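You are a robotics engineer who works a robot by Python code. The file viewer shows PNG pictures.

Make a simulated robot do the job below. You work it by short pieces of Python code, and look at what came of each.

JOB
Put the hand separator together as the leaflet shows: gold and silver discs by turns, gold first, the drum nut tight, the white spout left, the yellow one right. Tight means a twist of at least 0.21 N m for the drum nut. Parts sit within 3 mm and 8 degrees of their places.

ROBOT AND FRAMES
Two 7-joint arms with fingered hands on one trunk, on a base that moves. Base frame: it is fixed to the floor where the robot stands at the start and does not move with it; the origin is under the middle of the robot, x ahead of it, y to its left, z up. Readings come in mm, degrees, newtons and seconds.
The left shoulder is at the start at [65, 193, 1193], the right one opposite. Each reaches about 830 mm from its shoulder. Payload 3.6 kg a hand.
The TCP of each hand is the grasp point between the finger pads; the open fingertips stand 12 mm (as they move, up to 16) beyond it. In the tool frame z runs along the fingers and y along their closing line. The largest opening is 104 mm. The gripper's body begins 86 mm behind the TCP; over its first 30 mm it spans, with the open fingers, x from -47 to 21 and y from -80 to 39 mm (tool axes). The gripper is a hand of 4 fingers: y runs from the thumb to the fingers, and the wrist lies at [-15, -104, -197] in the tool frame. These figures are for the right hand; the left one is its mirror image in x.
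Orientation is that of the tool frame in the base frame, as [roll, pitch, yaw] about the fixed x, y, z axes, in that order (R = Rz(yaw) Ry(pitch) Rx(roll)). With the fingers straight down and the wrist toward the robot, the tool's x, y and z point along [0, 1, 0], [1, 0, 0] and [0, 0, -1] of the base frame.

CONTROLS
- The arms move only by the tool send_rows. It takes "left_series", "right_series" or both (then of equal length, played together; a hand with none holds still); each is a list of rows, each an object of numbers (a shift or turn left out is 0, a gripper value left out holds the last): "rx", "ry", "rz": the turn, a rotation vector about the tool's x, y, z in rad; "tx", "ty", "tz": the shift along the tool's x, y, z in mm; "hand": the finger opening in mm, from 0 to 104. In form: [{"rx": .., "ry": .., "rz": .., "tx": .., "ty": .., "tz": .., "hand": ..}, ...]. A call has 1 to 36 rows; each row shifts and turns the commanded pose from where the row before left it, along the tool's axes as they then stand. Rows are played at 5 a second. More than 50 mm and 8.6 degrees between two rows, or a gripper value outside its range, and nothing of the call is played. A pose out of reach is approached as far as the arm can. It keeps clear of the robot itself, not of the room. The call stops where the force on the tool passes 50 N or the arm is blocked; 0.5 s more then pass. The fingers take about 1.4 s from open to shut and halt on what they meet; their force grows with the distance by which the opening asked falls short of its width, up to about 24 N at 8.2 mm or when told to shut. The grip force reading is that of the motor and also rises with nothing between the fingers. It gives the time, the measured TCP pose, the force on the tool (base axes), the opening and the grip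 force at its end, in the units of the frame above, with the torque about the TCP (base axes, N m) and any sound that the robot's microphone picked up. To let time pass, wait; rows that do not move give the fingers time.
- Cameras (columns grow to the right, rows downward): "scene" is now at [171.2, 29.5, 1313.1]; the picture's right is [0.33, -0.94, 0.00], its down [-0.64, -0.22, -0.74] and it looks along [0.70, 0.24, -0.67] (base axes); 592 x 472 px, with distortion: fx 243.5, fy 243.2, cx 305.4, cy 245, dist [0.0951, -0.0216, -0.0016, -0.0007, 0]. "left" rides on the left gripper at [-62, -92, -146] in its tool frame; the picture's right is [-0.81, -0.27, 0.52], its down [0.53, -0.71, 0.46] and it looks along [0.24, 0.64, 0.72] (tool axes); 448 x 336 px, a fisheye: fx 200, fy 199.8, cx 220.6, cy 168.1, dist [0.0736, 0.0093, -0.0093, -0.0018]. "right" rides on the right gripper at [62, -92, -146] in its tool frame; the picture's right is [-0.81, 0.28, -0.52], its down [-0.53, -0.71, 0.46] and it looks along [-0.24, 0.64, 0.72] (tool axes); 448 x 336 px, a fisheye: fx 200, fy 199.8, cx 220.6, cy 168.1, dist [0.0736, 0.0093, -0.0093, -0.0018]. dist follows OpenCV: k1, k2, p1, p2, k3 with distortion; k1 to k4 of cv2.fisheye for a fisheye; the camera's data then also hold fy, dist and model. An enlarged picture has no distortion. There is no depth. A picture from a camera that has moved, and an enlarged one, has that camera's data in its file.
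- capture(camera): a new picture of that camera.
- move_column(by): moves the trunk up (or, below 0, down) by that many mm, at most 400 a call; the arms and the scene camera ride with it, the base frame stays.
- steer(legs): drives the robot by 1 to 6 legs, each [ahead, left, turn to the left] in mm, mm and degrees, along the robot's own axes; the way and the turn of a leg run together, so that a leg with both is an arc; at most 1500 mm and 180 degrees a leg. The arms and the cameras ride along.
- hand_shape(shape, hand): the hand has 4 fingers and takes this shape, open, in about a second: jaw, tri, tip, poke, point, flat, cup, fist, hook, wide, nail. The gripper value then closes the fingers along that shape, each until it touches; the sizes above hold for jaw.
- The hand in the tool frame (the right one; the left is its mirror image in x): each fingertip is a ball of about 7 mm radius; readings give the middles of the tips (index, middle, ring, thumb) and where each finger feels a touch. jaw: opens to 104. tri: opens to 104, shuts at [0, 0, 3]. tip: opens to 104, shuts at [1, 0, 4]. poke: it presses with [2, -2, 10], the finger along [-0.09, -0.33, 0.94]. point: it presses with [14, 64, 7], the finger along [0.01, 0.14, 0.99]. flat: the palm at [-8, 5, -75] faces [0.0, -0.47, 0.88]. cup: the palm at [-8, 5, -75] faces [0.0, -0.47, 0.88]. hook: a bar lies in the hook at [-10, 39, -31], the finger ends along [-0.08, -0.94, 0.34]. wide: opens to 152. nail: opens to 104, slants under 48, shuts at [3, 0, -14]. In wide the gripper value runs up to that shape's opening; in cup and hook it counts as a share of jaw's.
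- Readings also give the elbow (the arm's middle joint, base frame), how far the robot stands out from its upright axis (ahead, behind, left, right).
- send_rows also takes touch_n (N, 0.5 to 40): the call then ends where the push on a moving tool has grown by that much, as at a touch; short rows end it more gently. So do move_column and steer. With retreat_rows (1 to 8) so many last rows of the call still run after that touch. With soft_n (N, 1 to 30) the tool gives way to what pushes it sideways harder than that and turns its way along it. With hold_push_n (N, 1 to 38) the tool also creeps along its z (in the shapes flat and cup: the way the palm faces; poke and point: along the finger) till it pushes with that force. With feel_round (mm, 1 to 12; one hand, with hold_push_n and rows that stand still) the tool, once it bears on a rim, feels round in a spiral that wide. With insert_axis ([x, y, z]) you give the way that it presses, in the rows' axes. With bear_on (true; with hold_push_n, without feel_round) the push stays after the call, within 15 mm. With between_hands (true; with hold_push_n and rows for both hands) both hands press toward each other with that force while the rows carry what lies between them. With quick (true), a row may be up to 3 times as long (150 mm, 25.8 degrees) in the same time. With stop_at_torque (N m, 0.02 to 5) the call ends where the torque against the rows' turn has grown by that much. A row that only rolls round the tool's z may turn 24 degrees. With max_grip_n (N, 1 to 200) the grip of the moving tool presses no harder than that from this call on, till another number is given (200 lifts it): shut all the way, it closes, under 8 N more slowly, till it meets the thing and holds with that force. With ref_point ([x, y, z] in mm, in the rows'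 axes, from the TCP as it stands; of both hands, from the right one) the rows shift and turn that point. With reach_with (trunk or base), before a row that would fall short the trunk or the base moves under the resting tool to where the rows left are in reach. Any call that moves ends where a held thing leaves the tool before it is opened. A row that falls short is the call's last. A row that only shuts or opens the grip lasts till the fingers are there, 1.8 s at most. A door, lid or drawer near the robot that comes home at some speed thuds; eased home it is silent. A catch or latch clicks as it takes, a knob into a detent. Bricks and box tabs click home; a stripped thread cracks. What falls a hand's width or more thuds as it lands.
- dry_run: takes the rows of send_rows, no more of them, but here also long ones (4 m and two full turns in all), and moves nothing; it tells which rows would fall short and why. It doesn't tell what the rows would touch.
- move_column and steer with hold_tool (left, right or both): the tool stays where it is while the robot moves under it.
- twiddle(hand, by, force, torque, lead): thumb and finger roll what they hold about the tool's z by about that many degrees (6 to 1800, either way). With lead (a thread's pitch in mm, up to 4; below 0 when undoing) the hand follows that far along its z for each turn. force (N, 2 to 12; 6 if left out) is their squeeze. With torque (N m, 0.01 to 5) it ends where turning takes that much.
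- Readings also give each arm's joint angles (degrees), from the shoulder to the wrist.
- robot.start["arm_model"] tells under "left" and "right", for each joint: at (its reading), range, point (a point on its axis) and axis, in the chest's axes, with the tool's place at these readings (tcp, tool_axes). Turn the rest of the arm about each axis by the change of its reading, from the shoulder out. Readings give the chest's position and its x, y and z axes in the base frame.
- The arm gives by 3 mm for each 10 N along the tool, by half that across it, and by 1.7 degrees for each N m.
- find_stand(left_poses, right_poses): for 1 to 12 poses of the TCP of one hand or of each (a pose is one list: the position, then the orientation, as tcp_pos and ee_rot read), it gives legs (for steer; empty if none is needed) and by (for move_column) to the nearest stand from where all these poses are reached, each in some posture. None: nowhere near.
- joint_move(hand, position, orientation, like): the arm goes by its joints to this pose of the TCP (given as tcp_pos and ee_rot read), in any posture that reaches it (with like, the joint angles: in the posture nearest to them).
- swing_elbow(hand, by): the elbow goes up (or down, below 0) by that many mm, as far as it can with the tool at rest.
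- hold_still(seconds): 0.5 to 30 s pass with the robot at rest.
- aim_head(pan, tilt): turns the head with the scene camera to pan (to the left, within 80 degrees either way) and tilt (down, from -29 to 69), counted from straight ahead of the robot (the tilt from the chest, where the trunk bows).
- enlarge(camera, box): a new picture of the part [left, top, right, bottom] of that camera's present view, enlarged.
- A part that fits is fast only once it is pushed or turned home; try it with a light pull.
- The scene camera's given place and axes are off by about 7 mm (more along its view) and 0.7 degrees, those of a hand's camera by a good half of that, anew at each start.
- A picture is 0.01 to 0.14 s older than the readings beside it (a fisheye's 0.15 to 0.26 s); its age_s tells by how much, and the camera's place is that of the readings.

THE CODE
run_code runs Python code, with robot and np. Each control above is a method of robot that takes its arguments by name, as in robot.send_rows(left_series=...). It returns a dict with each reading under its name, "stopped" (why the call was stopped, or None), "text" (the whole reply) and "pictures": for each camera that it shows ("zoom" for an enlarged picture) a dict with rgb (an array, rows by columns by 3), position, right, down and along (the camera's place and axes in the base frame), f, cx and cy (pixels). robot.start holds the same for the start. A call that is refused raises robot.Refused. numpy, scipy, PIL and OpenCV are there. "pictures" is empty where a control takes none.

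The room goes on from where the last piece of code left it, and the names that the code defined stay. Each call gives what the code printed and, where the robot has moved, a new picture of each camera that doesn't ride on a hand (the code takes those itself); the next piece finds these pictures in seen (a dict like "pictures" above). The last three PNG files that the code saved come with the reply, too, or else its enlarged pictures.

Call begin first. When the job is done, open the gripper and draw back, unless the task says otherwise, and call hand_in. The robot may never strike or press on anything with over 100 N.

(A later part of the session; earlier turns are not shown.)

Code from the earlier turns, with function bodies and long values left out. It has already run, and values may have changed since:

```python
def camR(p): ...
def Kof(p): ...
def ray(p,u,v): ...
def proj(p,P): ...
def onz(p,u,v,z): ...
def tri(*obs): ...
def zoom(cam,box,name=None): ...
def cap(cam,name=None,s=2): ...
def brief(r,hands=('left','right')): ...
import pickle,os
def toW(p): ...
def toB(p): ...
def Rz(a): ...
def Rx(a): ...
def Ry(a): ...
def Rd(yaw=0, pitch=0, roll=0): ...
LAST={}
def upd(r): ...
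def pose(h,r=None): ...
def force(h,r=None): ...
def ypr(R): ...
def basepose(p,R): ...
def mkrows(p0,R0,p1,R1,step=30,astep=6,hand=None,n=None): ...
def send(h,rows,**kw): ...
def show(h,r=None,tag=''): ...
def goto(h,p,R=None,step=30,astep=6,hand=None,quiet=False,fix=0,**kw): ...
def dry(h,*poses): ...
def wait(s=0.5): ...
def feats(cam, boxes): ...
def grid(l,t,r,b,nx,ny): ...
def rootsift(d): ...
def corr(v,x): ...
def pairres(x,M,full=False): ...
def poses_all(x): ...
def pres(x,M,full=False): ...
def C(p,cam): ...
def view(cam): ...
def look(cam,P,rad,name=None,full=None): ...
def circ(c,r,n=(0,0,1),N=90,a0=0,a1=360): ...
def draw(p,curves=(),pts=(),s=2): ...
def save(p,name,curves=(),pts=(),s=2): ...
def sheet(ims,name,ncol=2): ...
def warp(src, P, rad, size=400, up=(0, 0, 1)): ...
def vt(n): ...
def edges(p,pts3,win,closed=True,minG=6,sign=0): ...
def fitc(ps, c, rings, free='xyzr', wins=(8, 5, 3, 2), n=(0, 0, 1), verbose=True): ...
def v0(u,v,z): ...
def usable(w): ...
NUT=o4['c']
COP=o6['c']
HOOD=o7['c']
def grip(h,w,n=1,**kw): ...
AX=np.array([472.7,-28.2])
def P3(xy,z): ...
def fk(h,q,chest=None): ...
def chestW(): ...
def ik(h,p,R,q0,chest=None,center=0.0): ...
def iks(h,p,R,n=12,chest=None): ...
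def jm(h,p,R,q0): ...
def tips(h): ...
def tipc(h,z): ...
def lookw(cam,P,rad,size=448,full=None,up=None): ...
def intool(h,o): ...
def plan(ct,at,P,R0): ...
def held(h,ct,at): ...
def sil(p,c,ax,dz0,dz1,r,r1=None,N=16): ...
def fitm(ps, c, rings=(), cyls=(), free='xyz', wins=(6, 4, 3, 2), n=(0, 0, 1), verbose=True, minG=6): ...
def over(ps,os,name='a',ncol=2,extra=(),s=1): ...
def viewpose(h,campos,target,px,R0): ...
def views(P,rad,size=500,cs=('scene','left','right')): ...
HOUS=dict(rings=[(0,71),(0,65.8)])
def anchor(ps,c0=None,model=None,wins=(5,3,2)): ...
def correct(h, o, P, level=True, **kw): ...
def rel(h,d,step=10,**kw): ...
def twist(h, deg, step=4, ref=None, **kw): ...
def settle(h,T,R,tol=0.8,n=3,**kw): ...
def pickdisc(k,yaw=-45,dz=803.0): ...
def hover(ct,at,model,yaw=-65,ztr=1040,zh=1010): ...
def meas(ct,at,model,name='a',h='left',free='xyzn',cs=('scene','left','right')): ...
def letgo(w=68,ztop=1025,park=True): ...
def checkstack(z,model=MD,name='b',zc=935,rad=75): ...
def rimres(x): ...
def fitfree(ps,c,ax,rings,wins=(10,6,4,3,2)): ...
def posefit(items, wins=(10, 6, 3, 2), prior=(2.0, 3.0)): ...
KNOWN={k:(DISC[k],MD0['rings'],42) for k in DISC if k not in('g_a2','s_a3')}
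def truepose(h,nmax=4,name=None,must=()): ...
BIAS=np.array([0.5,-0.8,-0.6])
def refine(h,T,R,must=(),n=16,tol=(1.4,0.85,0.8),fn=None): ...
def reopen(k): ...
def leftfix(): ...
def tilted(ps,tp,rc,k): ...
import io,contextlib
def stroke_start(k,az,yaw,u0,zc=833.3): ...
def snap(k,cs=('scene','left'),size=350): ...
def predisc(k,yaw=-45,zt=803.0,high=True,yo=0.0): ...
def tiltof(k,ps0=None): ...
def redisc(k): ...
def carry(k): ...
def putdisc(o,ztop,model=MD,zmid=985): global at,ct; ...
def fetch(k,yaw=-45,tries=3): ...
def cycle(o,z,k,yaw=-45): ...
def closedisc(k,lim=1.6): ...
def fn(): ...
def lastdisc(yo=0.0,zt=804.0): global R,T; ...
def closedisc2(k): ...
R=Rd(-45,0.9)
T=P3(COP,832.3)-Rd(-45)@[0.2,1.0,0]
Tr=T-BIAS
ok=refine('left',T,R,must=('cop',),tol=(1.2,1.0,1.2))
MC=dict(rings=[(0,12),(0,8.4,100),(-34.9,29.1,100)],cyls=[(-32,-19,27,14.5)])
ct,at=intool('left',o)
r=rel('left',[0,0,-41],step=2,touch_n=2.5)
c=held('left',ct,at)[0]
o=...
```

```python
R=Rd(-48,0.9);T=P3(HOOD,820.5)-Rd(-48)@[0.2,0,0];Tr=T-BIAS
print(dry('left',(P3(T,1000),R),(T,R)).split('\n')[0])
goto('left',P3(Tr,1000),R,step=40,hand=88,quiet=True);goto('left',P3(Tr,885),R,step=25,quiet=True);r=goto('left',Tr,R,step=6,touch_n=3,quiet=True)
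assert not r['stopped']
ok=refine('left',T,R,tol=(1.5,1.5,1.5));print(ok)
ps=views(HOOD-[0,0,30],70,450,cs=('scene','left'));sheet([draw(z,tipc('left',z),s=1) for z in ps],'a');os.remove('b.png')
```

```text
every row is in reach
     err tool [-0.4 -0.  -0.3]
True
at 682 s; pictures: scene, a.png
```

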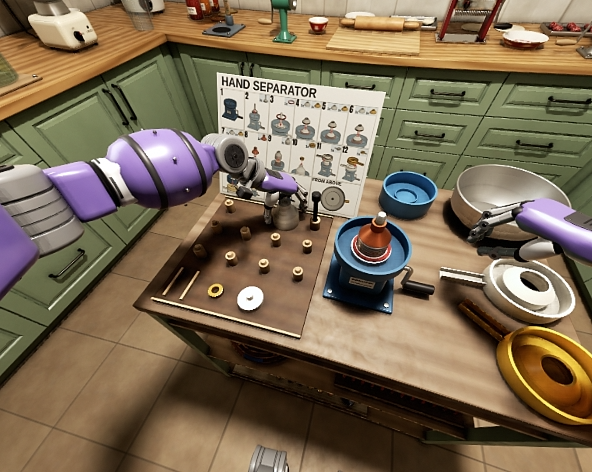

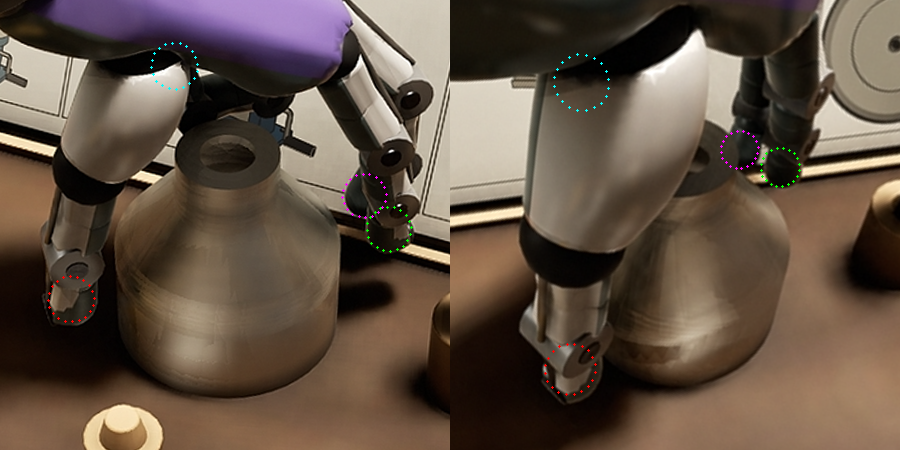

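```python
grip('left',74,1,max_grip_n=5);r=grip('left',0,4,max_grip_n=10);print(r['left_finger_gap'],r['left_gripper_force'],r.get('left_touch'))
KNOWN.pop('hood')
r=rel('left',[0,0,30],step=4,touch_n=5);assert not r['stopped']
MH=dict(rings=[(0,16.1),(0,8.4,100),(-71,35.3,85)],cyls=[(-68,-48,35.3)])
o=hover(np.array([0.6,1.0,-38.3]),np.array([0,0,-1.]),MH,ztr=1082,zh=1050)
```

```text
64.1 10.4 [[-8.5, 34.2, 3.6], [6.7, 35.3, 3.7], None, [0.8, -35.0, 2.9]]
[left] t=686.9 p=[601.8 192.  851.1] ypr=[-47.7   1.1   0.1] F=[-0.4  0.8 -0.7] T=[-0.01, 0.0, -0.02] gap=64.1 gf=10.3 stop=None
    > left_touch: [[-8.0, 34.5, 3.5], [7.7, 35.1, 3.8], -, [0.3, -34.8, 3.5]]
    > left joints allow a turn about the tool's z of: [50.0, -170.0]
anchor [([0.3, 0.1, 0.3], 144), ([-0.9, 1.4, -0.9], 130), ([-0.8, 0.5, 0.1], 151)]
c [ 473.3  -27.  1050.4] tilt [ 0.6 -1.1] med 0.25 N 350
  predicted [ 473.3  -25.6 1050.4]
at 693 s; pictures: scene, a.png
```

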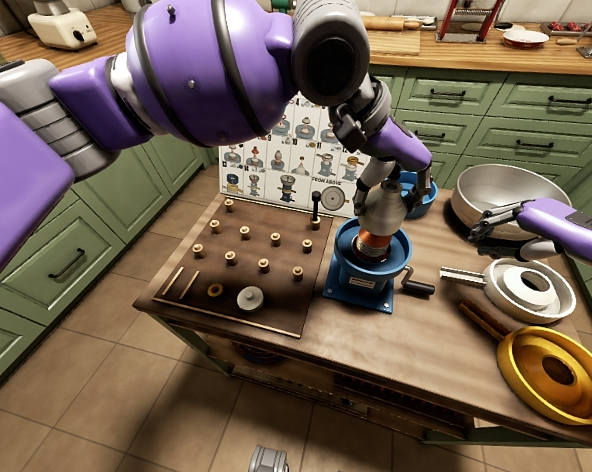

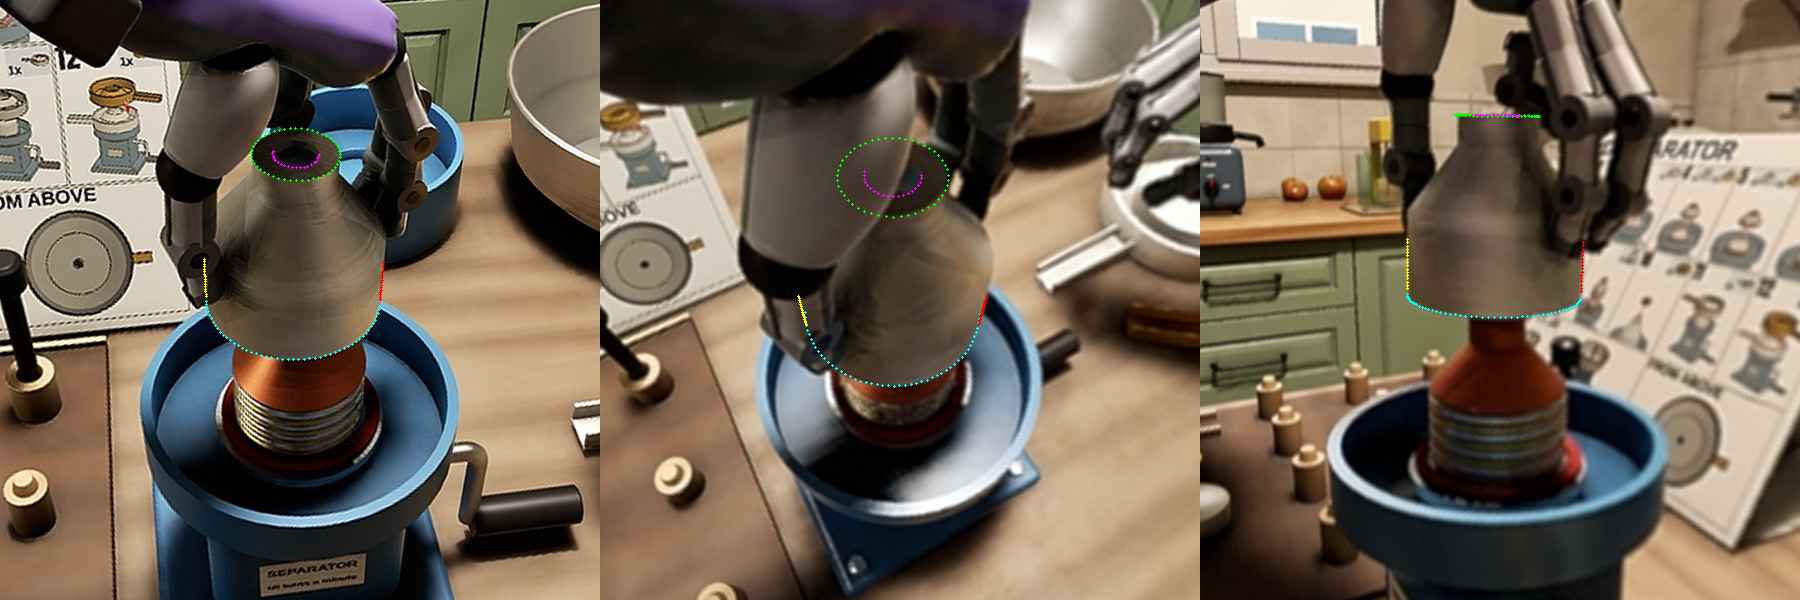

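```python
ct,at=intool('left',o)
r=correct('left',o,P3(AX+0.2*(o['c'][:2]-AX),1020),step=3,touch_n=3);wait(0.5)
o=meas(ct,at,MH)
```

```text
[left] t=696.1 p=[472.3 -26.9 981.8] ypr=[-64.8   1.2   0. ] F=[-0.3 -0.1 -0.8] T=[-0.01, -0.02, 0.01] gap=64.2 gf=9.3 stop=None
    > left_touch: [[-7.6, 33.9, 3.7], [7.3, 34.8, 4.2], -, [0.0, -35.1, 2.9]]
    > left joints allow a turn about the tool's z of: [170.0, -160.0]
anchor [([0.3, 0.2, 0.2], 141), ([-0.8, 1.7, -1.1], 129), ([-0.8, 0.5, 0.1], 150)]
c [ 473.   -28.3 1019.7] tilt [0.4 0. ] med 0.28 N 335
  predicted [ 473.1  -28.4 1019.8]
at 697 s; pictures: scene, a.png
```

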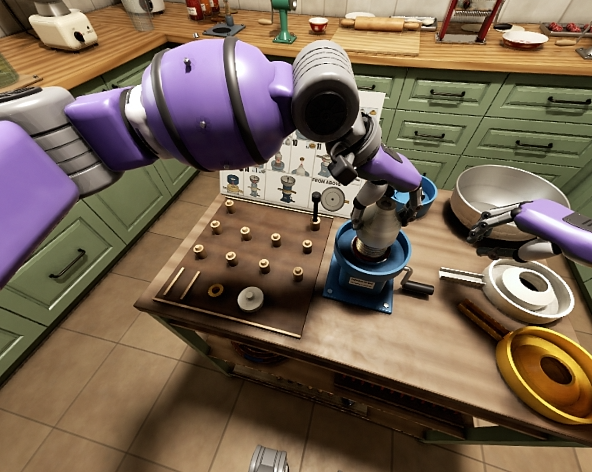

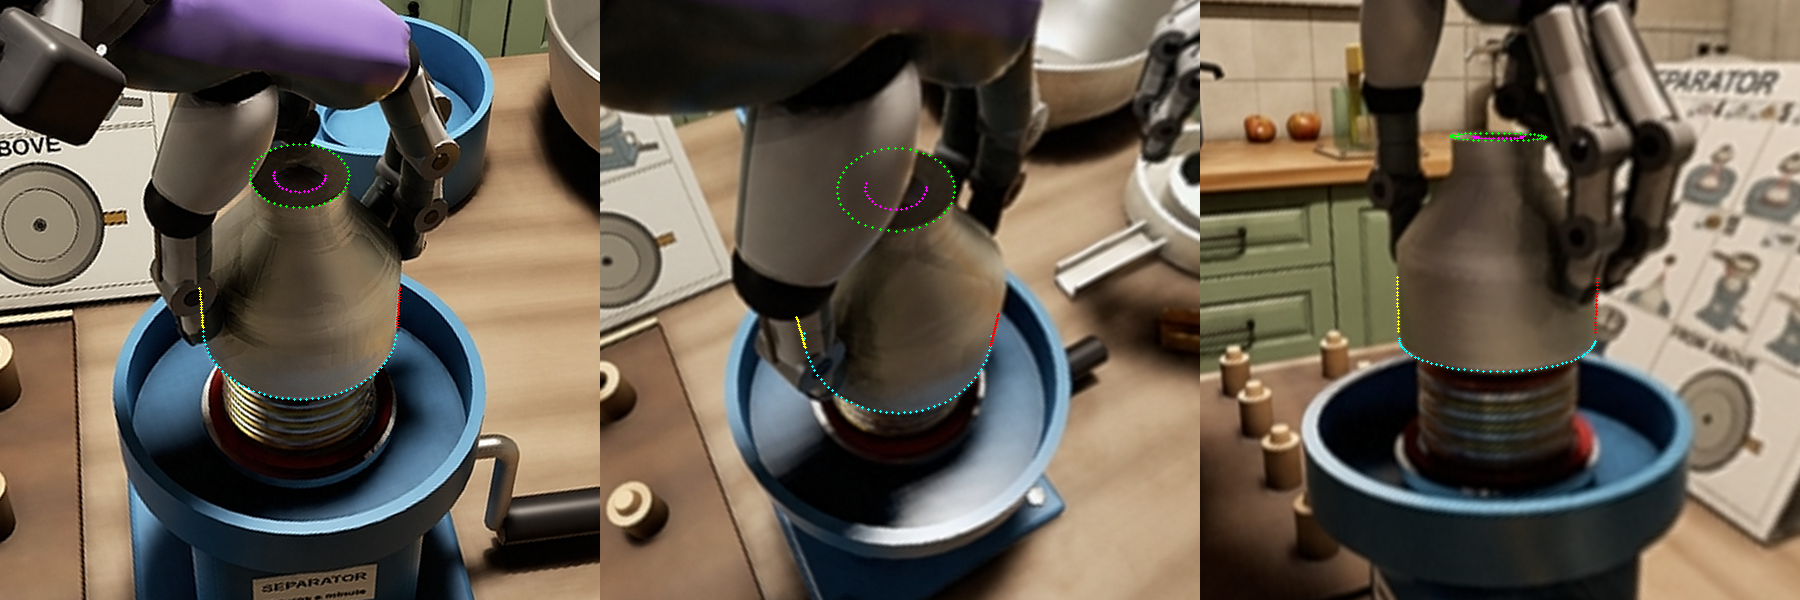

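```python
ct,at=intool('left',o)
r=rel('left',[0,0,-43],step=2,touch_n=3);c=held('left',ct,at)[0];print(c)
if c[2]<982.5:
    letgo(82,1035);o=checkstack(980.5,dict(rings=[(0,16.1),(0,8.4,100),(-71,35.3,60)],cyls=[(-58,-38,35.3)]),zc=950,rad=80)
else: wait(0.5);o=meas(ct,at,MH)
```

```text
[left] t=701.6 p=[471.6 -27.8 941.7] ypr=[-64.8   1.1  -0.1] F=[-0.4 -0.1 -0.8] T=[0.0, 0.01, 0.06] gap=62.5 gf=10.3 stop=stopped in row 22 (left hand): the force on the tool changed by as much as was asked; the commanded pose now lies on the row's line, as far along as the tool got
    > left_touch: [[-7.1, 34.1, 3.2], [8.6, 34.5, 4.1], -, [-0.3, -35.3, 2.6]]
    > left joints allow a turn about the tool's z of: [170.0, -160.0]
    > stopped in row 22 (left hand): the force on the tool changed by as much as was asked; the commanded pose now lies on the row's line, as far along as the tool got
[472.3 -29.1 979.9]
anchor [([0.2, -0.2, 0.2], 173), ([-0.4, 0.2, -0.1], 143)]
c [473.2 -28.5 980.6] tilt [0.1 0. ] med 0.26 N 255
at 707 s; pictures: scene, b.png
```

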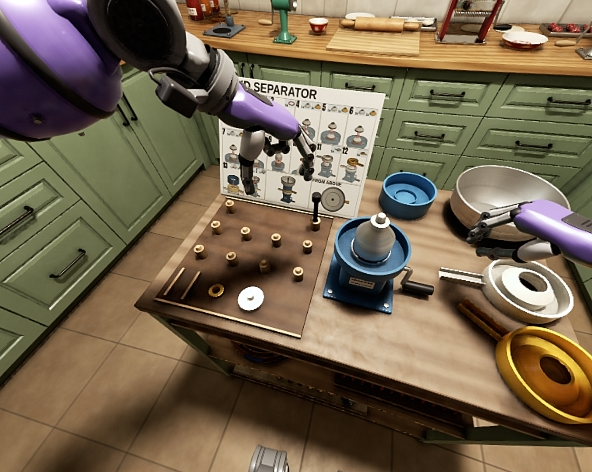

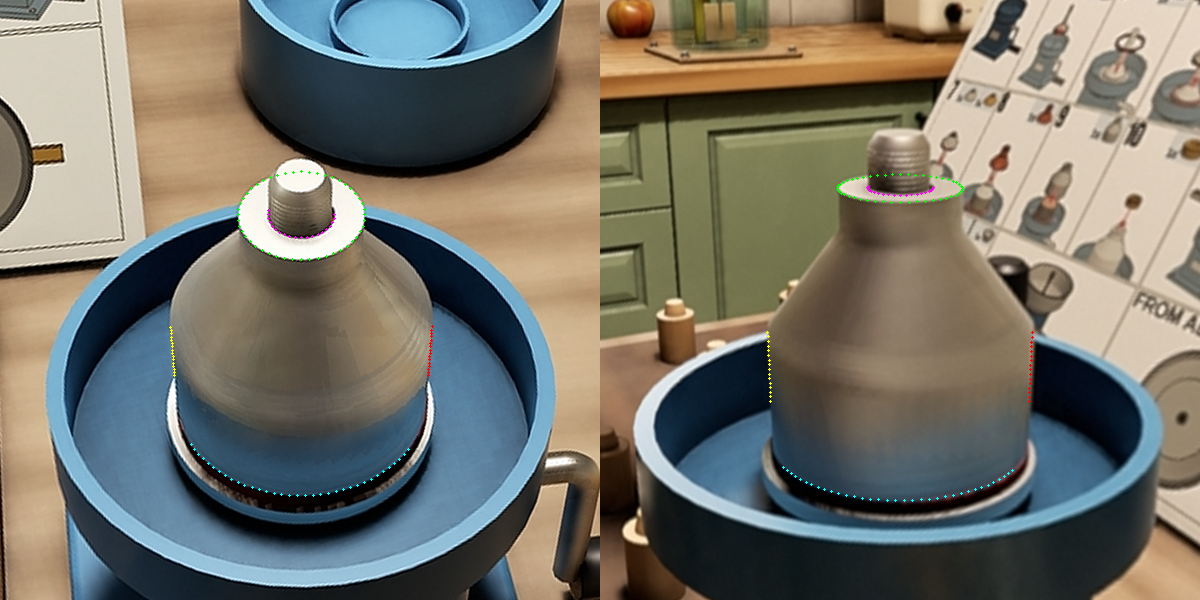

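```python
R=Rd(-60,0.9);T=P3(NUT,800.6)-Rd(-60)@[0.2,0.8,0];Tr=T-BIAS
print(dry('left',(P3(T,1000),R),(T,R)).split('\n')[0])
goto('left',P3(Tr+[30,0,0],980),R,step=40,hand=50,quiet=True);goto('left',P3(Tr,840),R,step=25,quiet=True);r=goto('left',Tr+[0,0,1],R,step=4,touch_n=3,quiet=True)
ok=refine('left',T,R,must=('nut',),tol=(1.2,1.2,0.7));print(ok);show('left')
```

```text
every row is in reach
     err tool [-2.1 -0.9  1.6]
     err tool [-1.1  0.2 -0.1]
True
[left] t=714.3 p=[356.1 278.8 800.4] ypr=[-60.   1.   0.] F=[ 0.9  0.3 -0.4] T=[0.04, -0.02, 0.0] gap=50.0 gf=0.1 stop=None
    > left_mean force: [0.16, -0.13, 0.0]
    > right_mean force: [0.23, -0.06, -0.07]
at 714 s; pictures: scene, b.png
```

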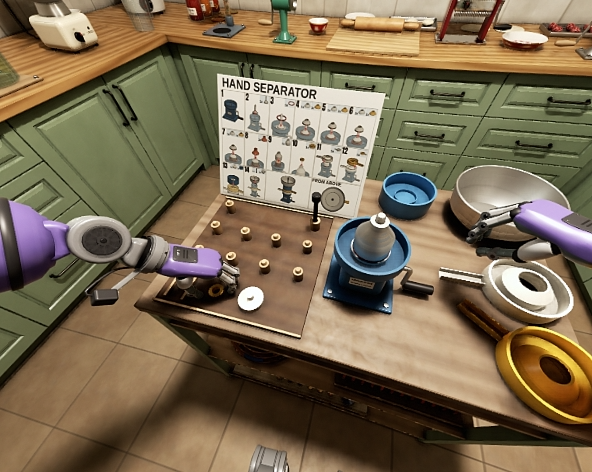

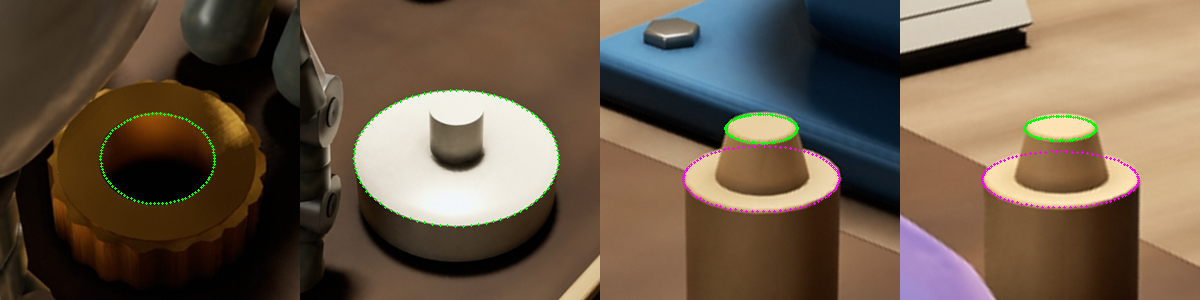

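```python
grip('left',36,1,max_grip_n=4);grip('left',29,2);r=grip('left',0,3,max_grip_n=8);print(r['left_finger_gap'],r['left_gripper_force'],r.get('left_touch'))
KNOWN.pop('nut')
r=rel('left',[0,0,20],step=4,touch_n=5,quiet=True);assert not r['stopped']
goto('left',[390,278,900],Rd(-60,0.9),quiet=True)
MN=dict(rings=[(0,8.3),(-11.4,15.8,60)],cyls=[(-10,-2,16)])
o=hover(np.array([0.0,1.8,1.2]),Rd(-60,0.9).T@[0,0,1.],MN,ztr=1030,zh=1012,yaw=-60)
ps=views(o['c']-[0,0,10],35,450);sheet([draw(z,s=1) for z in ps],'b',3)
```

```text
26.5 7.4 [[-7.9, 15.9, 3.7], [6.7, 15.5, 3.1], None, [-1.1, -13.4, 2.9]]
anchor [([0.2, 0.1, 0.2], 168), ([-0.7, 0.7, -0.5], 156), ([-0.9, 0.5, 0.1], 143)]
c [ 472.6  -27.  1011.2] tilt [-0.2 -0.3] med 0.29 N 149
  predicted [ 473.2  -26.6 1012.6]
at 727 s; pictures: scene, a.png, b.png
```

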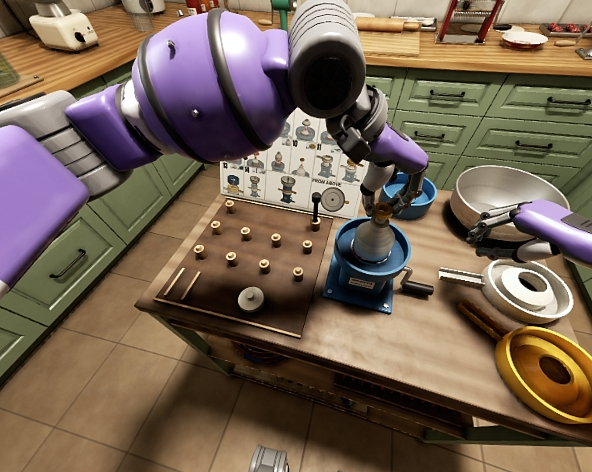

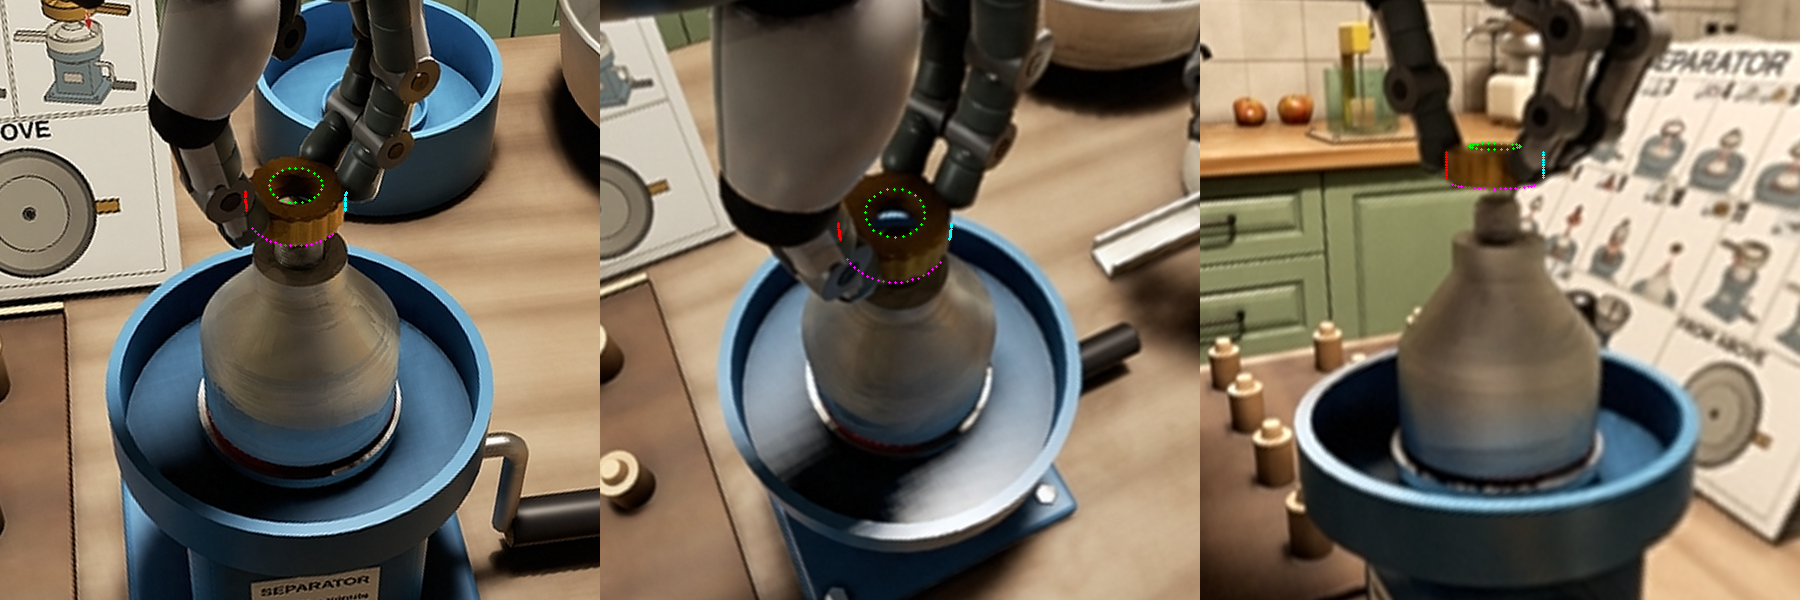

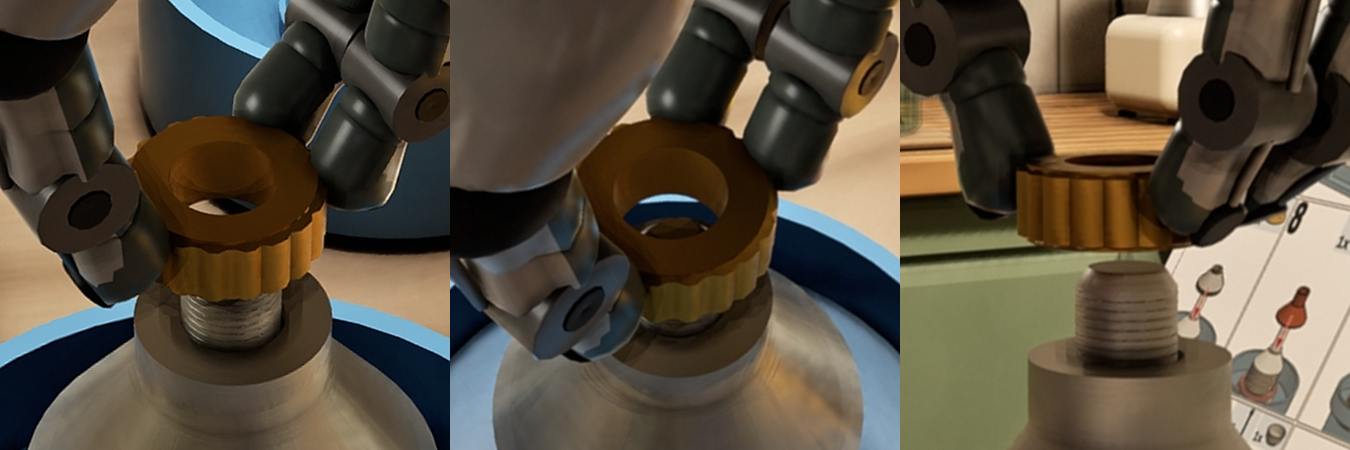

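```python
ct,at=intool('left',o)
r=correct('left',o,P3(AX+0.25*(o['c'][:2]-AX),1008),level=False,step=2,quiet=True)
r=rel('left',[0,0,-15],step=1,touch_n=2.5);wait(0.5);show('left')
o=meas(ct,at,MN,name='c')
ps=views(o['c']-[0,0,10],35,450);sheet([draw(z,s=1) for z in ps],'b',3);os.remove('c.png')
```

```text
[left] t=731.0 p=[472.7 -27.  998.2] ypr=[-60.1   0.9  -0.1] F=[-0.9  0.8  1.2] T=[0.03, 0.02, -0.02] gap=25.7 gf=8.3 stop=stopped in row 13 (left hand): the force on the tool changed by as much as was asked; the commanded pose now lies on the row's line, as far along as the tool got
    > left_touch: [[-8.1, 14.9, 4.2], [4.8, 15.9, 3.1], -, [-1.2, -13.6, 3.5]]
    > left joints allow a turn about the tool's z of: [170.0, -180.0]
    > stopped in row 13 (left hand): the force on the tool changed by as much as was asked; the commanded pose now lies on the row's line, as far along as the tool got
[left] t=731.5 p=[472.6 -27.1 998.2] ypr=[-60.1   0.9  -0.1] F=[0.1 0.4 1.7] T=[0.02, -0.02, -0.01] gap=25.7 gf=7.8 stop=None
    > left_mean force: [-0.31, 0.25, 1.2]
    > left_touch: [[-8.6, 15.2, 3.6], [5.3, 16.6, 2.7], -, [-1.4, -14.3, 2.6]]
    > right_mean force: [0.24, 0.35, -0.06]
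anchor [([0.2, 0.1, 0.2], 166), ([0.5, 1.3, -0.1], 147), ([-0.7, 0.4, 0.1], 144)]
c [472.7 -28.8 998.5] tilt [-0.6  0. ] med 0.27 N 164
  predicted [472.9 -29.1 995.6]
at 731 s; pictures: scene, b.png
```

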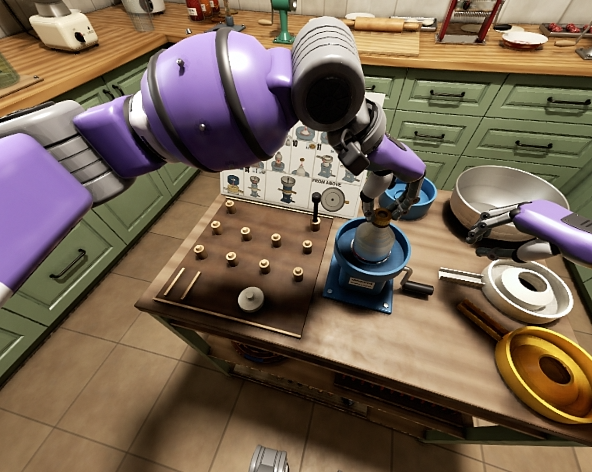

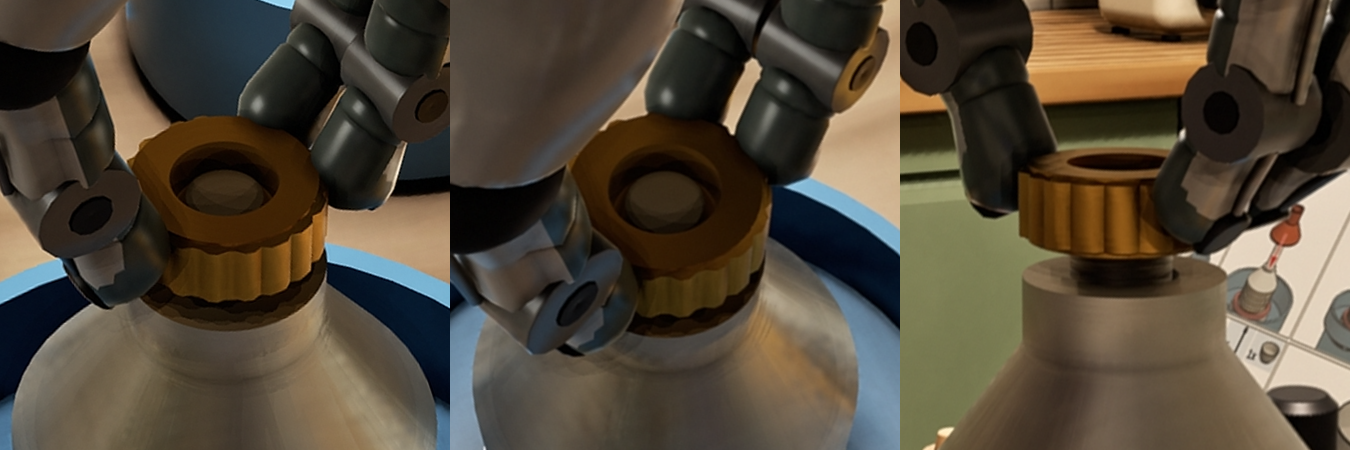

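```python
def turn(deg,step=6,h='left',**kw):
    p,R=pose(h);n=int(np.ceil(abs(deg)/step));rv=R.T@np.array([0,0,np.radians(deg)/n])
    rows=[dict(rx=float(rv[0]),ry=float(rv[1]),rz=float(rv[2])) for i in range(n)]
    return send(h,rows,ref_point=[0.0,1.0,3.3],**kw)
def line(h='left'):
    p,R=pose(h);F,T=force(h);ex=[l for l in LAST['text'].split('\n') if 'sound' in l or 'click' in l or 'stopped' in l]
    print(f"p={p} ypr={ypr(R)} F={F} Tz={T[2]:.2f} gap={LAST[h+'_finger_gap']} gf={LAST[h+'_gripper_force']}",ex)
def nutz(z0,name=None):
    ps=anchor(views(P3(AX,955),85,700,cs=('scene','right')));o=fitm(ps,P3(AX,z0),free='xyz',wins=(6,4,3,2),**MN)
    if name: sheet([draw(z,s=1) for z in views(P3(AX,988),30,400,cs=('scene','right'))],name)
    return o['c'][2]
p,R=pose('left');print(dry('left',(p,Rd(-105,.9)),(p,Rd(-150,.9))).split('\n')[0]);print(dry('left',(p,Rd(-20,.9)),(p,Rd(20,.9))).split('\n')[0])
for i in range(3):
    r=turn(-27,4.5,hold_push_n=2.5,stop_at_torque=0.15);line()
    if r['stopped']: break
z=nutz(998,'a')
```

```text
every row is in reach
every row is in reach
p=[473.  -26.8 997.9] ypr=[-87.2   1.3   0.1] F=[ 1.  -0.3  1.9] Tz=0.02 gap=25.7 gf=7.3 []
p=[472.3 -25.3 999.7] ypr=[-113.9    1.3    0. ] F=[0.6 0.9 2.2] Tz=0.05 gap=25.7 gf=7.8 []
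p=[472.8 -25.7 999.5] ypr=[-141.     1.2   -0.3] F=[0.9 0.7 0.8] Tz=0.03 gap=25.9 gf=8.2 []
anchor [([0.2, 0.0, 0.2], 166), ([-0.6, 0.3, 0.0], 143)]
c [472.3 -28.4 997.9] tilt [0. 0.] med 0.24 N 91
at 736 s; pictures: scene, a.png
```

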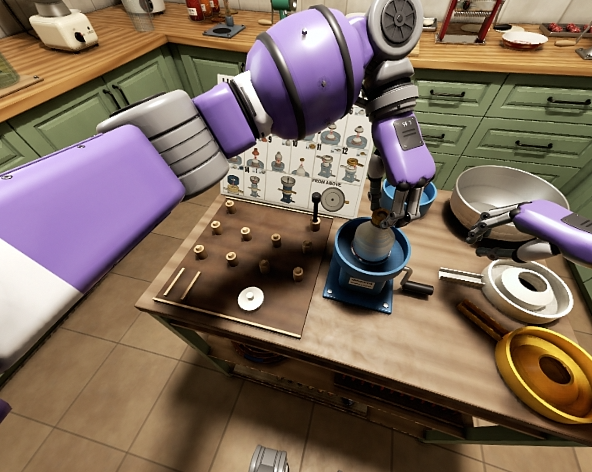

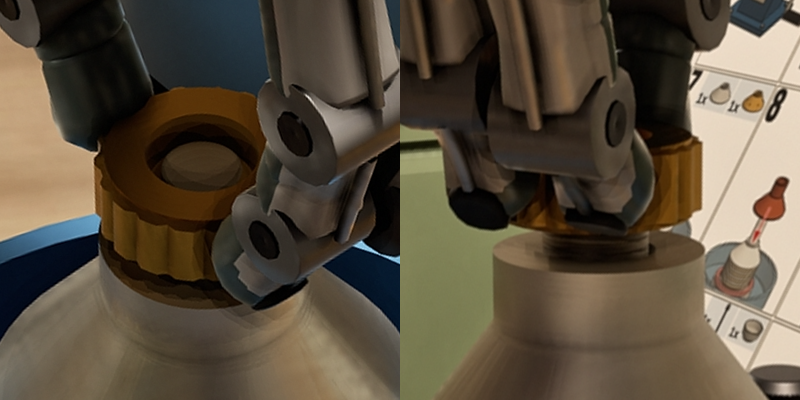

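```python
def regrip(z,yaw=-15,f=8):
    grip('left',46,1)
    p,R=pose('left');T=P3(AX,z-4.5+3.3)-Rd(yaw)@[0,1.0,0]-np.array([0.3,-0.7,-0.4])
    r=goto('left',T,Rd(yaw,0.9),astep=7,quiet=True);assert not r['stopped']
    settle('left',T,Rd(yaw,0.9),1.8,2)
    grip('left',34,1,max_grip_n=f);r=grip('left',0,3,max_grip_n=f);print('regrip',r.get('left_touch'));line()
def strokeN(total=-126,n=3,lim=0.12,step=4.2):
    for i in range(n):
        r=turn(total/n,step,hold_push_n=1.5,stop_at_torque=lim);line()
        if r['stopped'] or force('left')[1][2]>lim: return True
    return False
for s_ in range(2):
    regrip(z);tight=strokeN();z=nutz(z-0.8,'a')
    if tight: break
```

```text
regrip [[-6.7, 16.2, 4.0], [4.9, 16.0, 2.9], None, [0.2, -13.8, 3.0]]
p=[471.3 -27.  996.2] ypr=[-14.9   0.7   0.3] F=[-0.7  0.1 -0.3] Tz=-0.01 gap=25.1 gf=7.9 []
p=[473.  -26.9 996.5] ypr=[-56.9   0.8   0.5] F=[0.7 0.7 2.2] Tz=0.04 gap=25.1 gf=8.2 []
p=[472.6 -25.6 995.6] ypr=[-98.8   0.9   0.5] F=[1.3 1.2 0.9] Tz=0.06 gap=25.5 gf=8.2 []
p=[473.5 -26.1 996. ] ypr=[-140.6    1.1    0.5] F=[-0.2  0.2  1.2] Tz=0.03 gap=24.2 gf=7.9 []
anchor [([0.2, 0.1, 0.2], 163), ([-0.5, 0.3, -0.0], 143)]
c [472.5 -28.  997.5] tilt [0. 0.] med 0.26 N 84
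regrip [[-6.0, 13.2, 4.3], [8.4, 14.3, 4.2], None, [1.6, -15.0, 3.4]]
p=[471.6 -27.4 997.7] ypr=[-15.3   1.1   0.2] F=[ 0.7 -1.8 -0.4] Tz=-0.01 gap=21.7 gf=7.3 []
p=[471.6 -27.8 997.4] ypr=[-57.2   0.7   0.2] F=[-1.6 -1.3  0.3] Tz=0.03 gap=22.9 gf=8.0 []
p=[472.  -27.  995.9] ypr=[-99.1   0.9   0.5] F=[-1.  -0.3  1.7] Tz=0.02 gap=24.4 gf=8.3 []
p=[472.9 -26.8 995.4] ypr=[-141.3    1.3    0.3] F=[-0.4  1.5  0.6] Tz=0.04 gap=24.4 gf=8.1 []
anchor [([0.2, 0.2, 0.2], 163), ([-0.7, 0.4, 0.0], 143)]
c [473.5 -29.  997.2] tilt [0. 0.] med 0.21 N 81
at 769 s; pictures: scene, a.png
```

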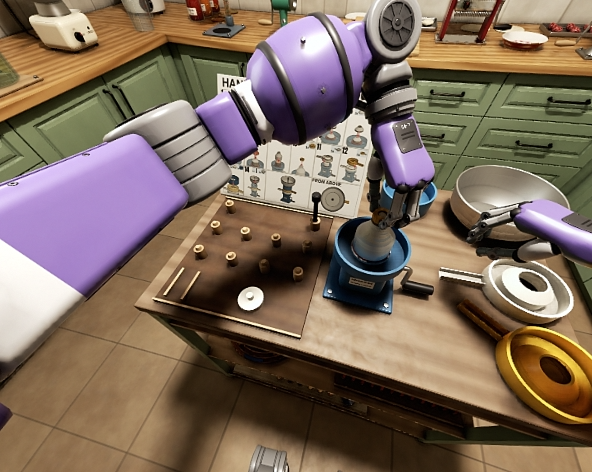

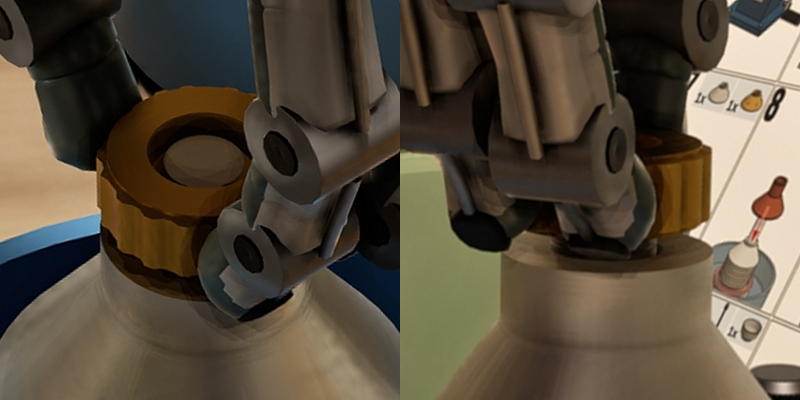

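```python
for s_ in range(5):
    with contextlib.redirect_stdout(io.StringIO()) as so:
        regrip(z);tight=strokeN();z=nutz(z-0.5,'a')
    L=so.getvalue().strip().split('\n');print([l[l.find('Tz'):l.find('Tz')+8] for l in L if 'Tz' in l],L[-1])
    if tight: print(so.getvalue());break
```

```text
['Tz=-0.01', 'Tz=0.06 ', 'Tz=0.01 ', 'Tz=0.04 '] c [472.3 -28.1 996.6] tilt [0. 0.] med 0.24 N 92
['Tz=0.02 ', 'Tz=0.03 ', 'Tz=0.00 ', 'Tz=0.06 '] c [472.6 -26.9 995.4] tilt [0. 0.] med 0.33 N 83
['Tz=0.00 ', 'Tz=0.04 ', 'Tz=0.05 ', 'Tz=0.03 '] c [474.  -29.  995.3] tilt [0. 0.] med 0.43 N 101
['Tz=0.03 ', 'Tz=0.02 ', 'Tz=0.02 ', 'Tz=0.05 '] c [472.2 -28.1 995. ] tilt [0. 0.] med 0.28 N 104
['Tz=-0.01', 'Tz=0.05 ', 'Tz=0.01 ', 'Tz=0.01 '] c [472.2 -27.8 994.4] tilt [0. 0.] med 0.22 N 97
at 849 s; pictures: scene, a.png
```

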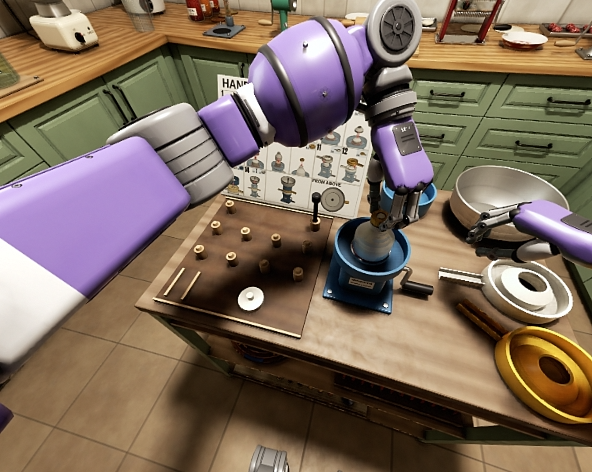

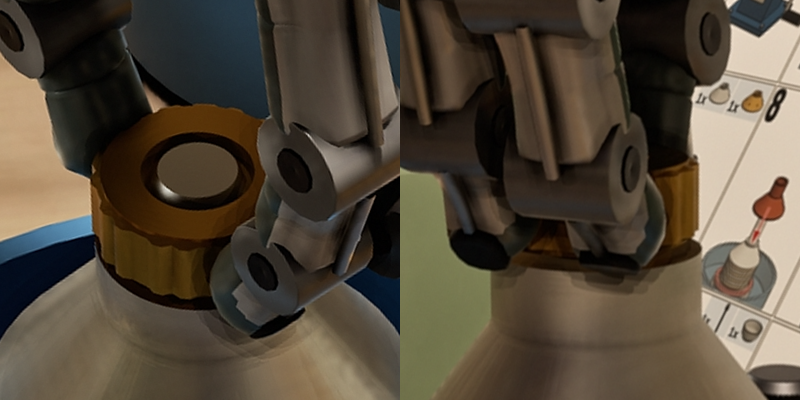

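```python
def strokeN(total=-126,n=3,lim=0.12,step=4.2):
    for i in range(n):
        r=turn(total/n,step,stop_at_torque=lim);line()
        if r['stopped'] or force('left')[1][2]>lim: return True
    return False
for s_ in range(6):
    with contextlib.redirect_stdout(io.StringIO()) as so:
        regrip(z+0.8,f=10);tight=strokeN();z=nutz(max(z-0.5,992.6),'a')
    L=so.getvalue().strip().split('\n');print([l[l.find('Tz'):l.find('Tz')+8] for l in L if 'Tz' in l],L[-1])
    if tight: print(so.getvalue());break
```

```text
['Tz=0.00 ', 'Tz=0.03 ', 'Tz=0.03 ', 'Tz=0.04 '] c [471.8 -29.3 994.2] tilt [0. 0.] med 0.29 N 79
['Tz=0.01 ', 'Tz=0.04 ', 'Tz=0.06 ', 'Tz=0.00 '] c [472.4 -28.2 993.2] tilt [0. 0.] med 0.50 N 37
['Tz=0.00 ', 'Tz=0.03 ', 'Tz=0.02 ', 'Tz=0.02 '] c [472.2 -27.  992.1] tilt [0. 0.] med 0.28 N 91
['Tz=-0.01', 'Tz=0.04 ', 'Tz=0.02 ', 'Tz=0.13 '] c [472.7 -28.1 992.1] tilt [0. 0.] med 0.27 N 91
regrip [[-6.6, 14.7, 4.2], [5.4, 15.3, 3.7], None, [0.2, -15.0, 3.6]]
p=[471.8 -28.2 990.9] ypr=[-15.1   0.5  -0.1] F=[-0.1  1.2 -0.4] Tz=-0.01 gap=24.1 gf=10.0 []
p=[471.9 -27.1 991.8] ypr=[-57.2   0.5   0.1] F=[ 0.5 -1.7 -0.2] Tz=0.04 gap=24.1 gf=9.8 []
p=[473.6 -26.9 992.1] ypr=[-99.2   0.6   0.2] F=[ 0.4 -0.6 -0.7] Tz=0.02 gap=24.0 gf=9.9 []
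p=[474.4 -26.7 991.1] ypr=[-140.9    0.9    0.1] F=[-1.  -0.1  0.6] Tz=0.13 gap=22.1 gf=9.8 []
anchor [([0.2, 0.0, 0.2], 159), ([-0.6, 0.3, -0.0], 143)]
c [472.7 -28.1 992.1] tilt [0. 0.] med 0.27 N 91
at 912 s; pictures: scene, a.png
```

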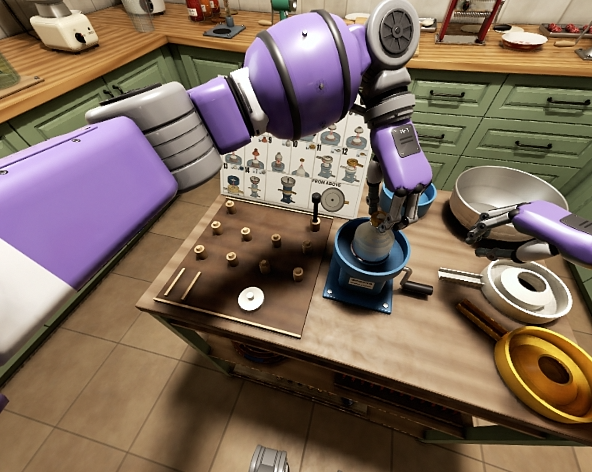

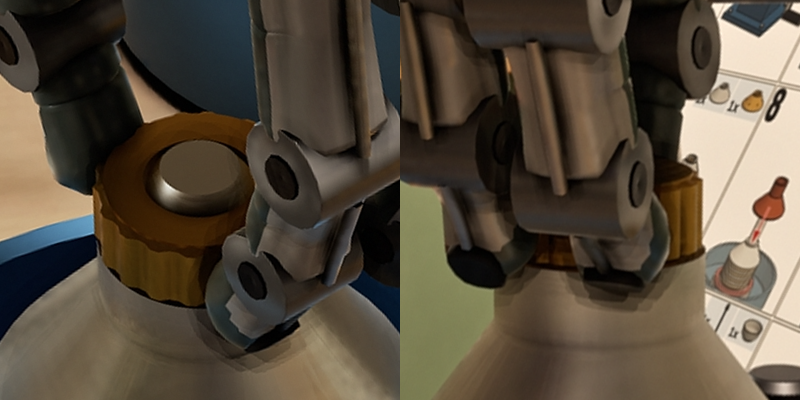

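```python
def meanT(n=6,h='left'):
    T_=[]
    for i in range(n): wait(0.5);T_.append(force(h)[1][2])
    return float(np.mean(T_))
turn(4,4);grip('left',46,1)
R=Rd(-50,0.9);T=P3(AX,992.4)-Rd(-50)@[0,1.0,0]
goto('left',T-[0.3,-0.7,-0.4],R,astep=7,quiet=True)
def fn():
    ps=[lookw('left',P3(AX,935),90,600)];f=ps[0];p,Rr=pose('left')
    with contextlib.redirect_stdout(io.StringIO()):
        x,app=posefit([(f,P3(AX,919.5),HOUS['rings']),(lookw('left',P3(AX,990),25,300),P3(AX,994.4),[(0,6.1)])],prior=(2,1.5))
    return T-(p+x[:3]+np.cross(x[3:]/1000,p-f['position']))
print(refine('left',T,R,fn=fn,tol=(1.0,1.0,0.7)))
t0=meanT();print('zero',t0)
grip('left',34,1,max_grip_n=18);r=grip('left',0,4,max_grip_n=18);print(r.get('left_touch'));line()
sheet([draw(z,s=1) for z in views(P3(AX,988),30,400)],'a',3)
for i in range(14):
    r=turn(-4,2,stop_at_torque=0.12);t=meanT(4)-t0;print(round(ypr(pose('left')[1])[0]),round(t,3),force('left')[0],LAST['left_finger_gap'],LAST['left_gripper_force'],r['stopped'],[l for l in r['text'].split('\n') if 'sound' in l])
    if t>0.2: break
```

```text
err tool [ 0.5 -0.   1.2]
     err tool [-0.  -0.2 -2.1]
     err tool [-2.5 -0.1  0.3]
     err tool [-0.3  1.   0.1]
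True
zero 0.001666666666666667
[[-6.0, 14.3, 4.4], [9.1, 14.7, 4.1], None, [1.0, -13.8, 1.5]]
p=[470.9 -25.8 992.1] ypr=[-49.6   1.2   0.7] F=[ 1.   0.1 -1. ] Tz=0.00 gap=23.9 gf=16.8 []
-54 -0.004 [ 0.7 -0.2  0.1] 21.3 18.2 None []
-58 0.033 [-0.1 -1.8 -0.5] 21.0 17.5 None []
-62 0.103 [-0.6 -0.3  0.2] 20.7 17.9 None []
-66 0.046 [-0.1 -2.6  0.7] 19.2 17.8 None []
-69 0.093 [-1.2 -1.9  1.7] 18.7 18.4 None []
-74 0.041 [-2.  -1.9  2.6] 18.4 18.4 None []
-77 0.158 [-2.4 -1.3  1.6] 18.5 18.1 None []
-82 0.183 [-3.4 -1.4  2.7] 16.6 18.1 None []
-85 0.206 [-4.5 -0.3  2.7] 16.5 18.2 None []
at 953 s; pictures: scene, a.png
```

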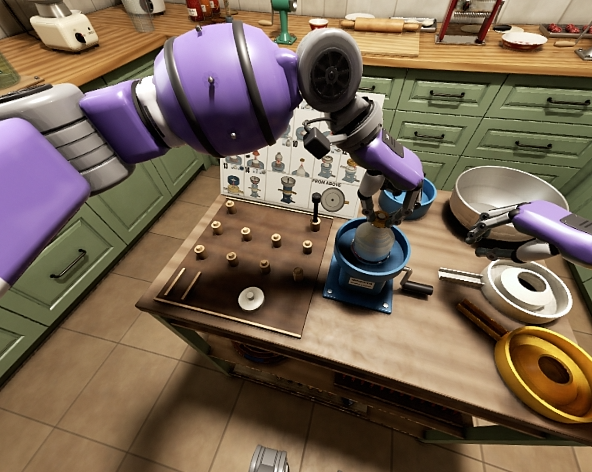

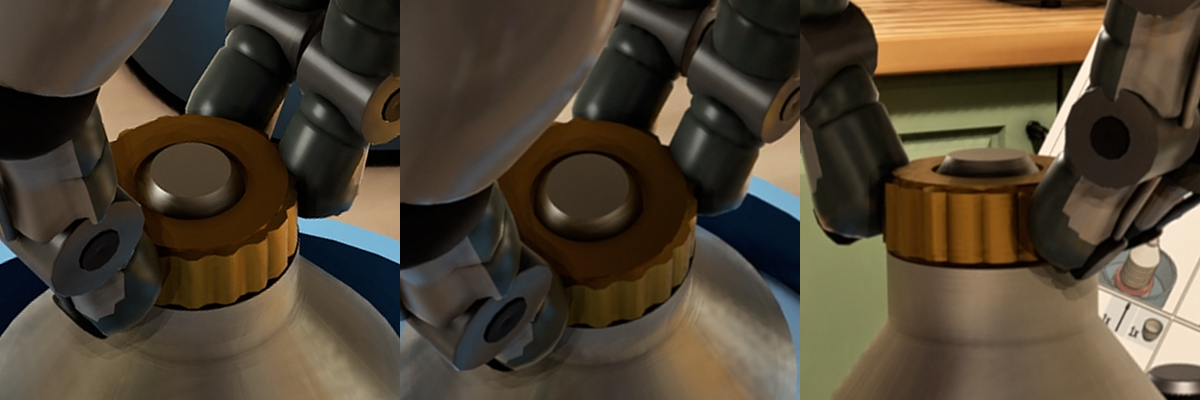

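```python
print(LAST['left_fingertips'],LAST.get('left_touch'));p,R=pose('left');print(p,(P3(AX,988)-p)@R)
pv=views(P3(AX,988),30,400);sheet([draw(z,s=1) for z in pv],'a',3)
```

```text
[[-9.0, 13.1, 4.0], [8.0, 18.0, 5.6], [25.4, -3.5, -66.7], [0.0, -14.0, 1.4]] [[-8.8, 11.8, 3.0], [3.9, 16.5, 11.7], None, [0.5, -12.9, 2.2]]
[469.7 -26.6 993.7] [2.8 1.8 5.7]
at 953 s; pictures: a.png
```

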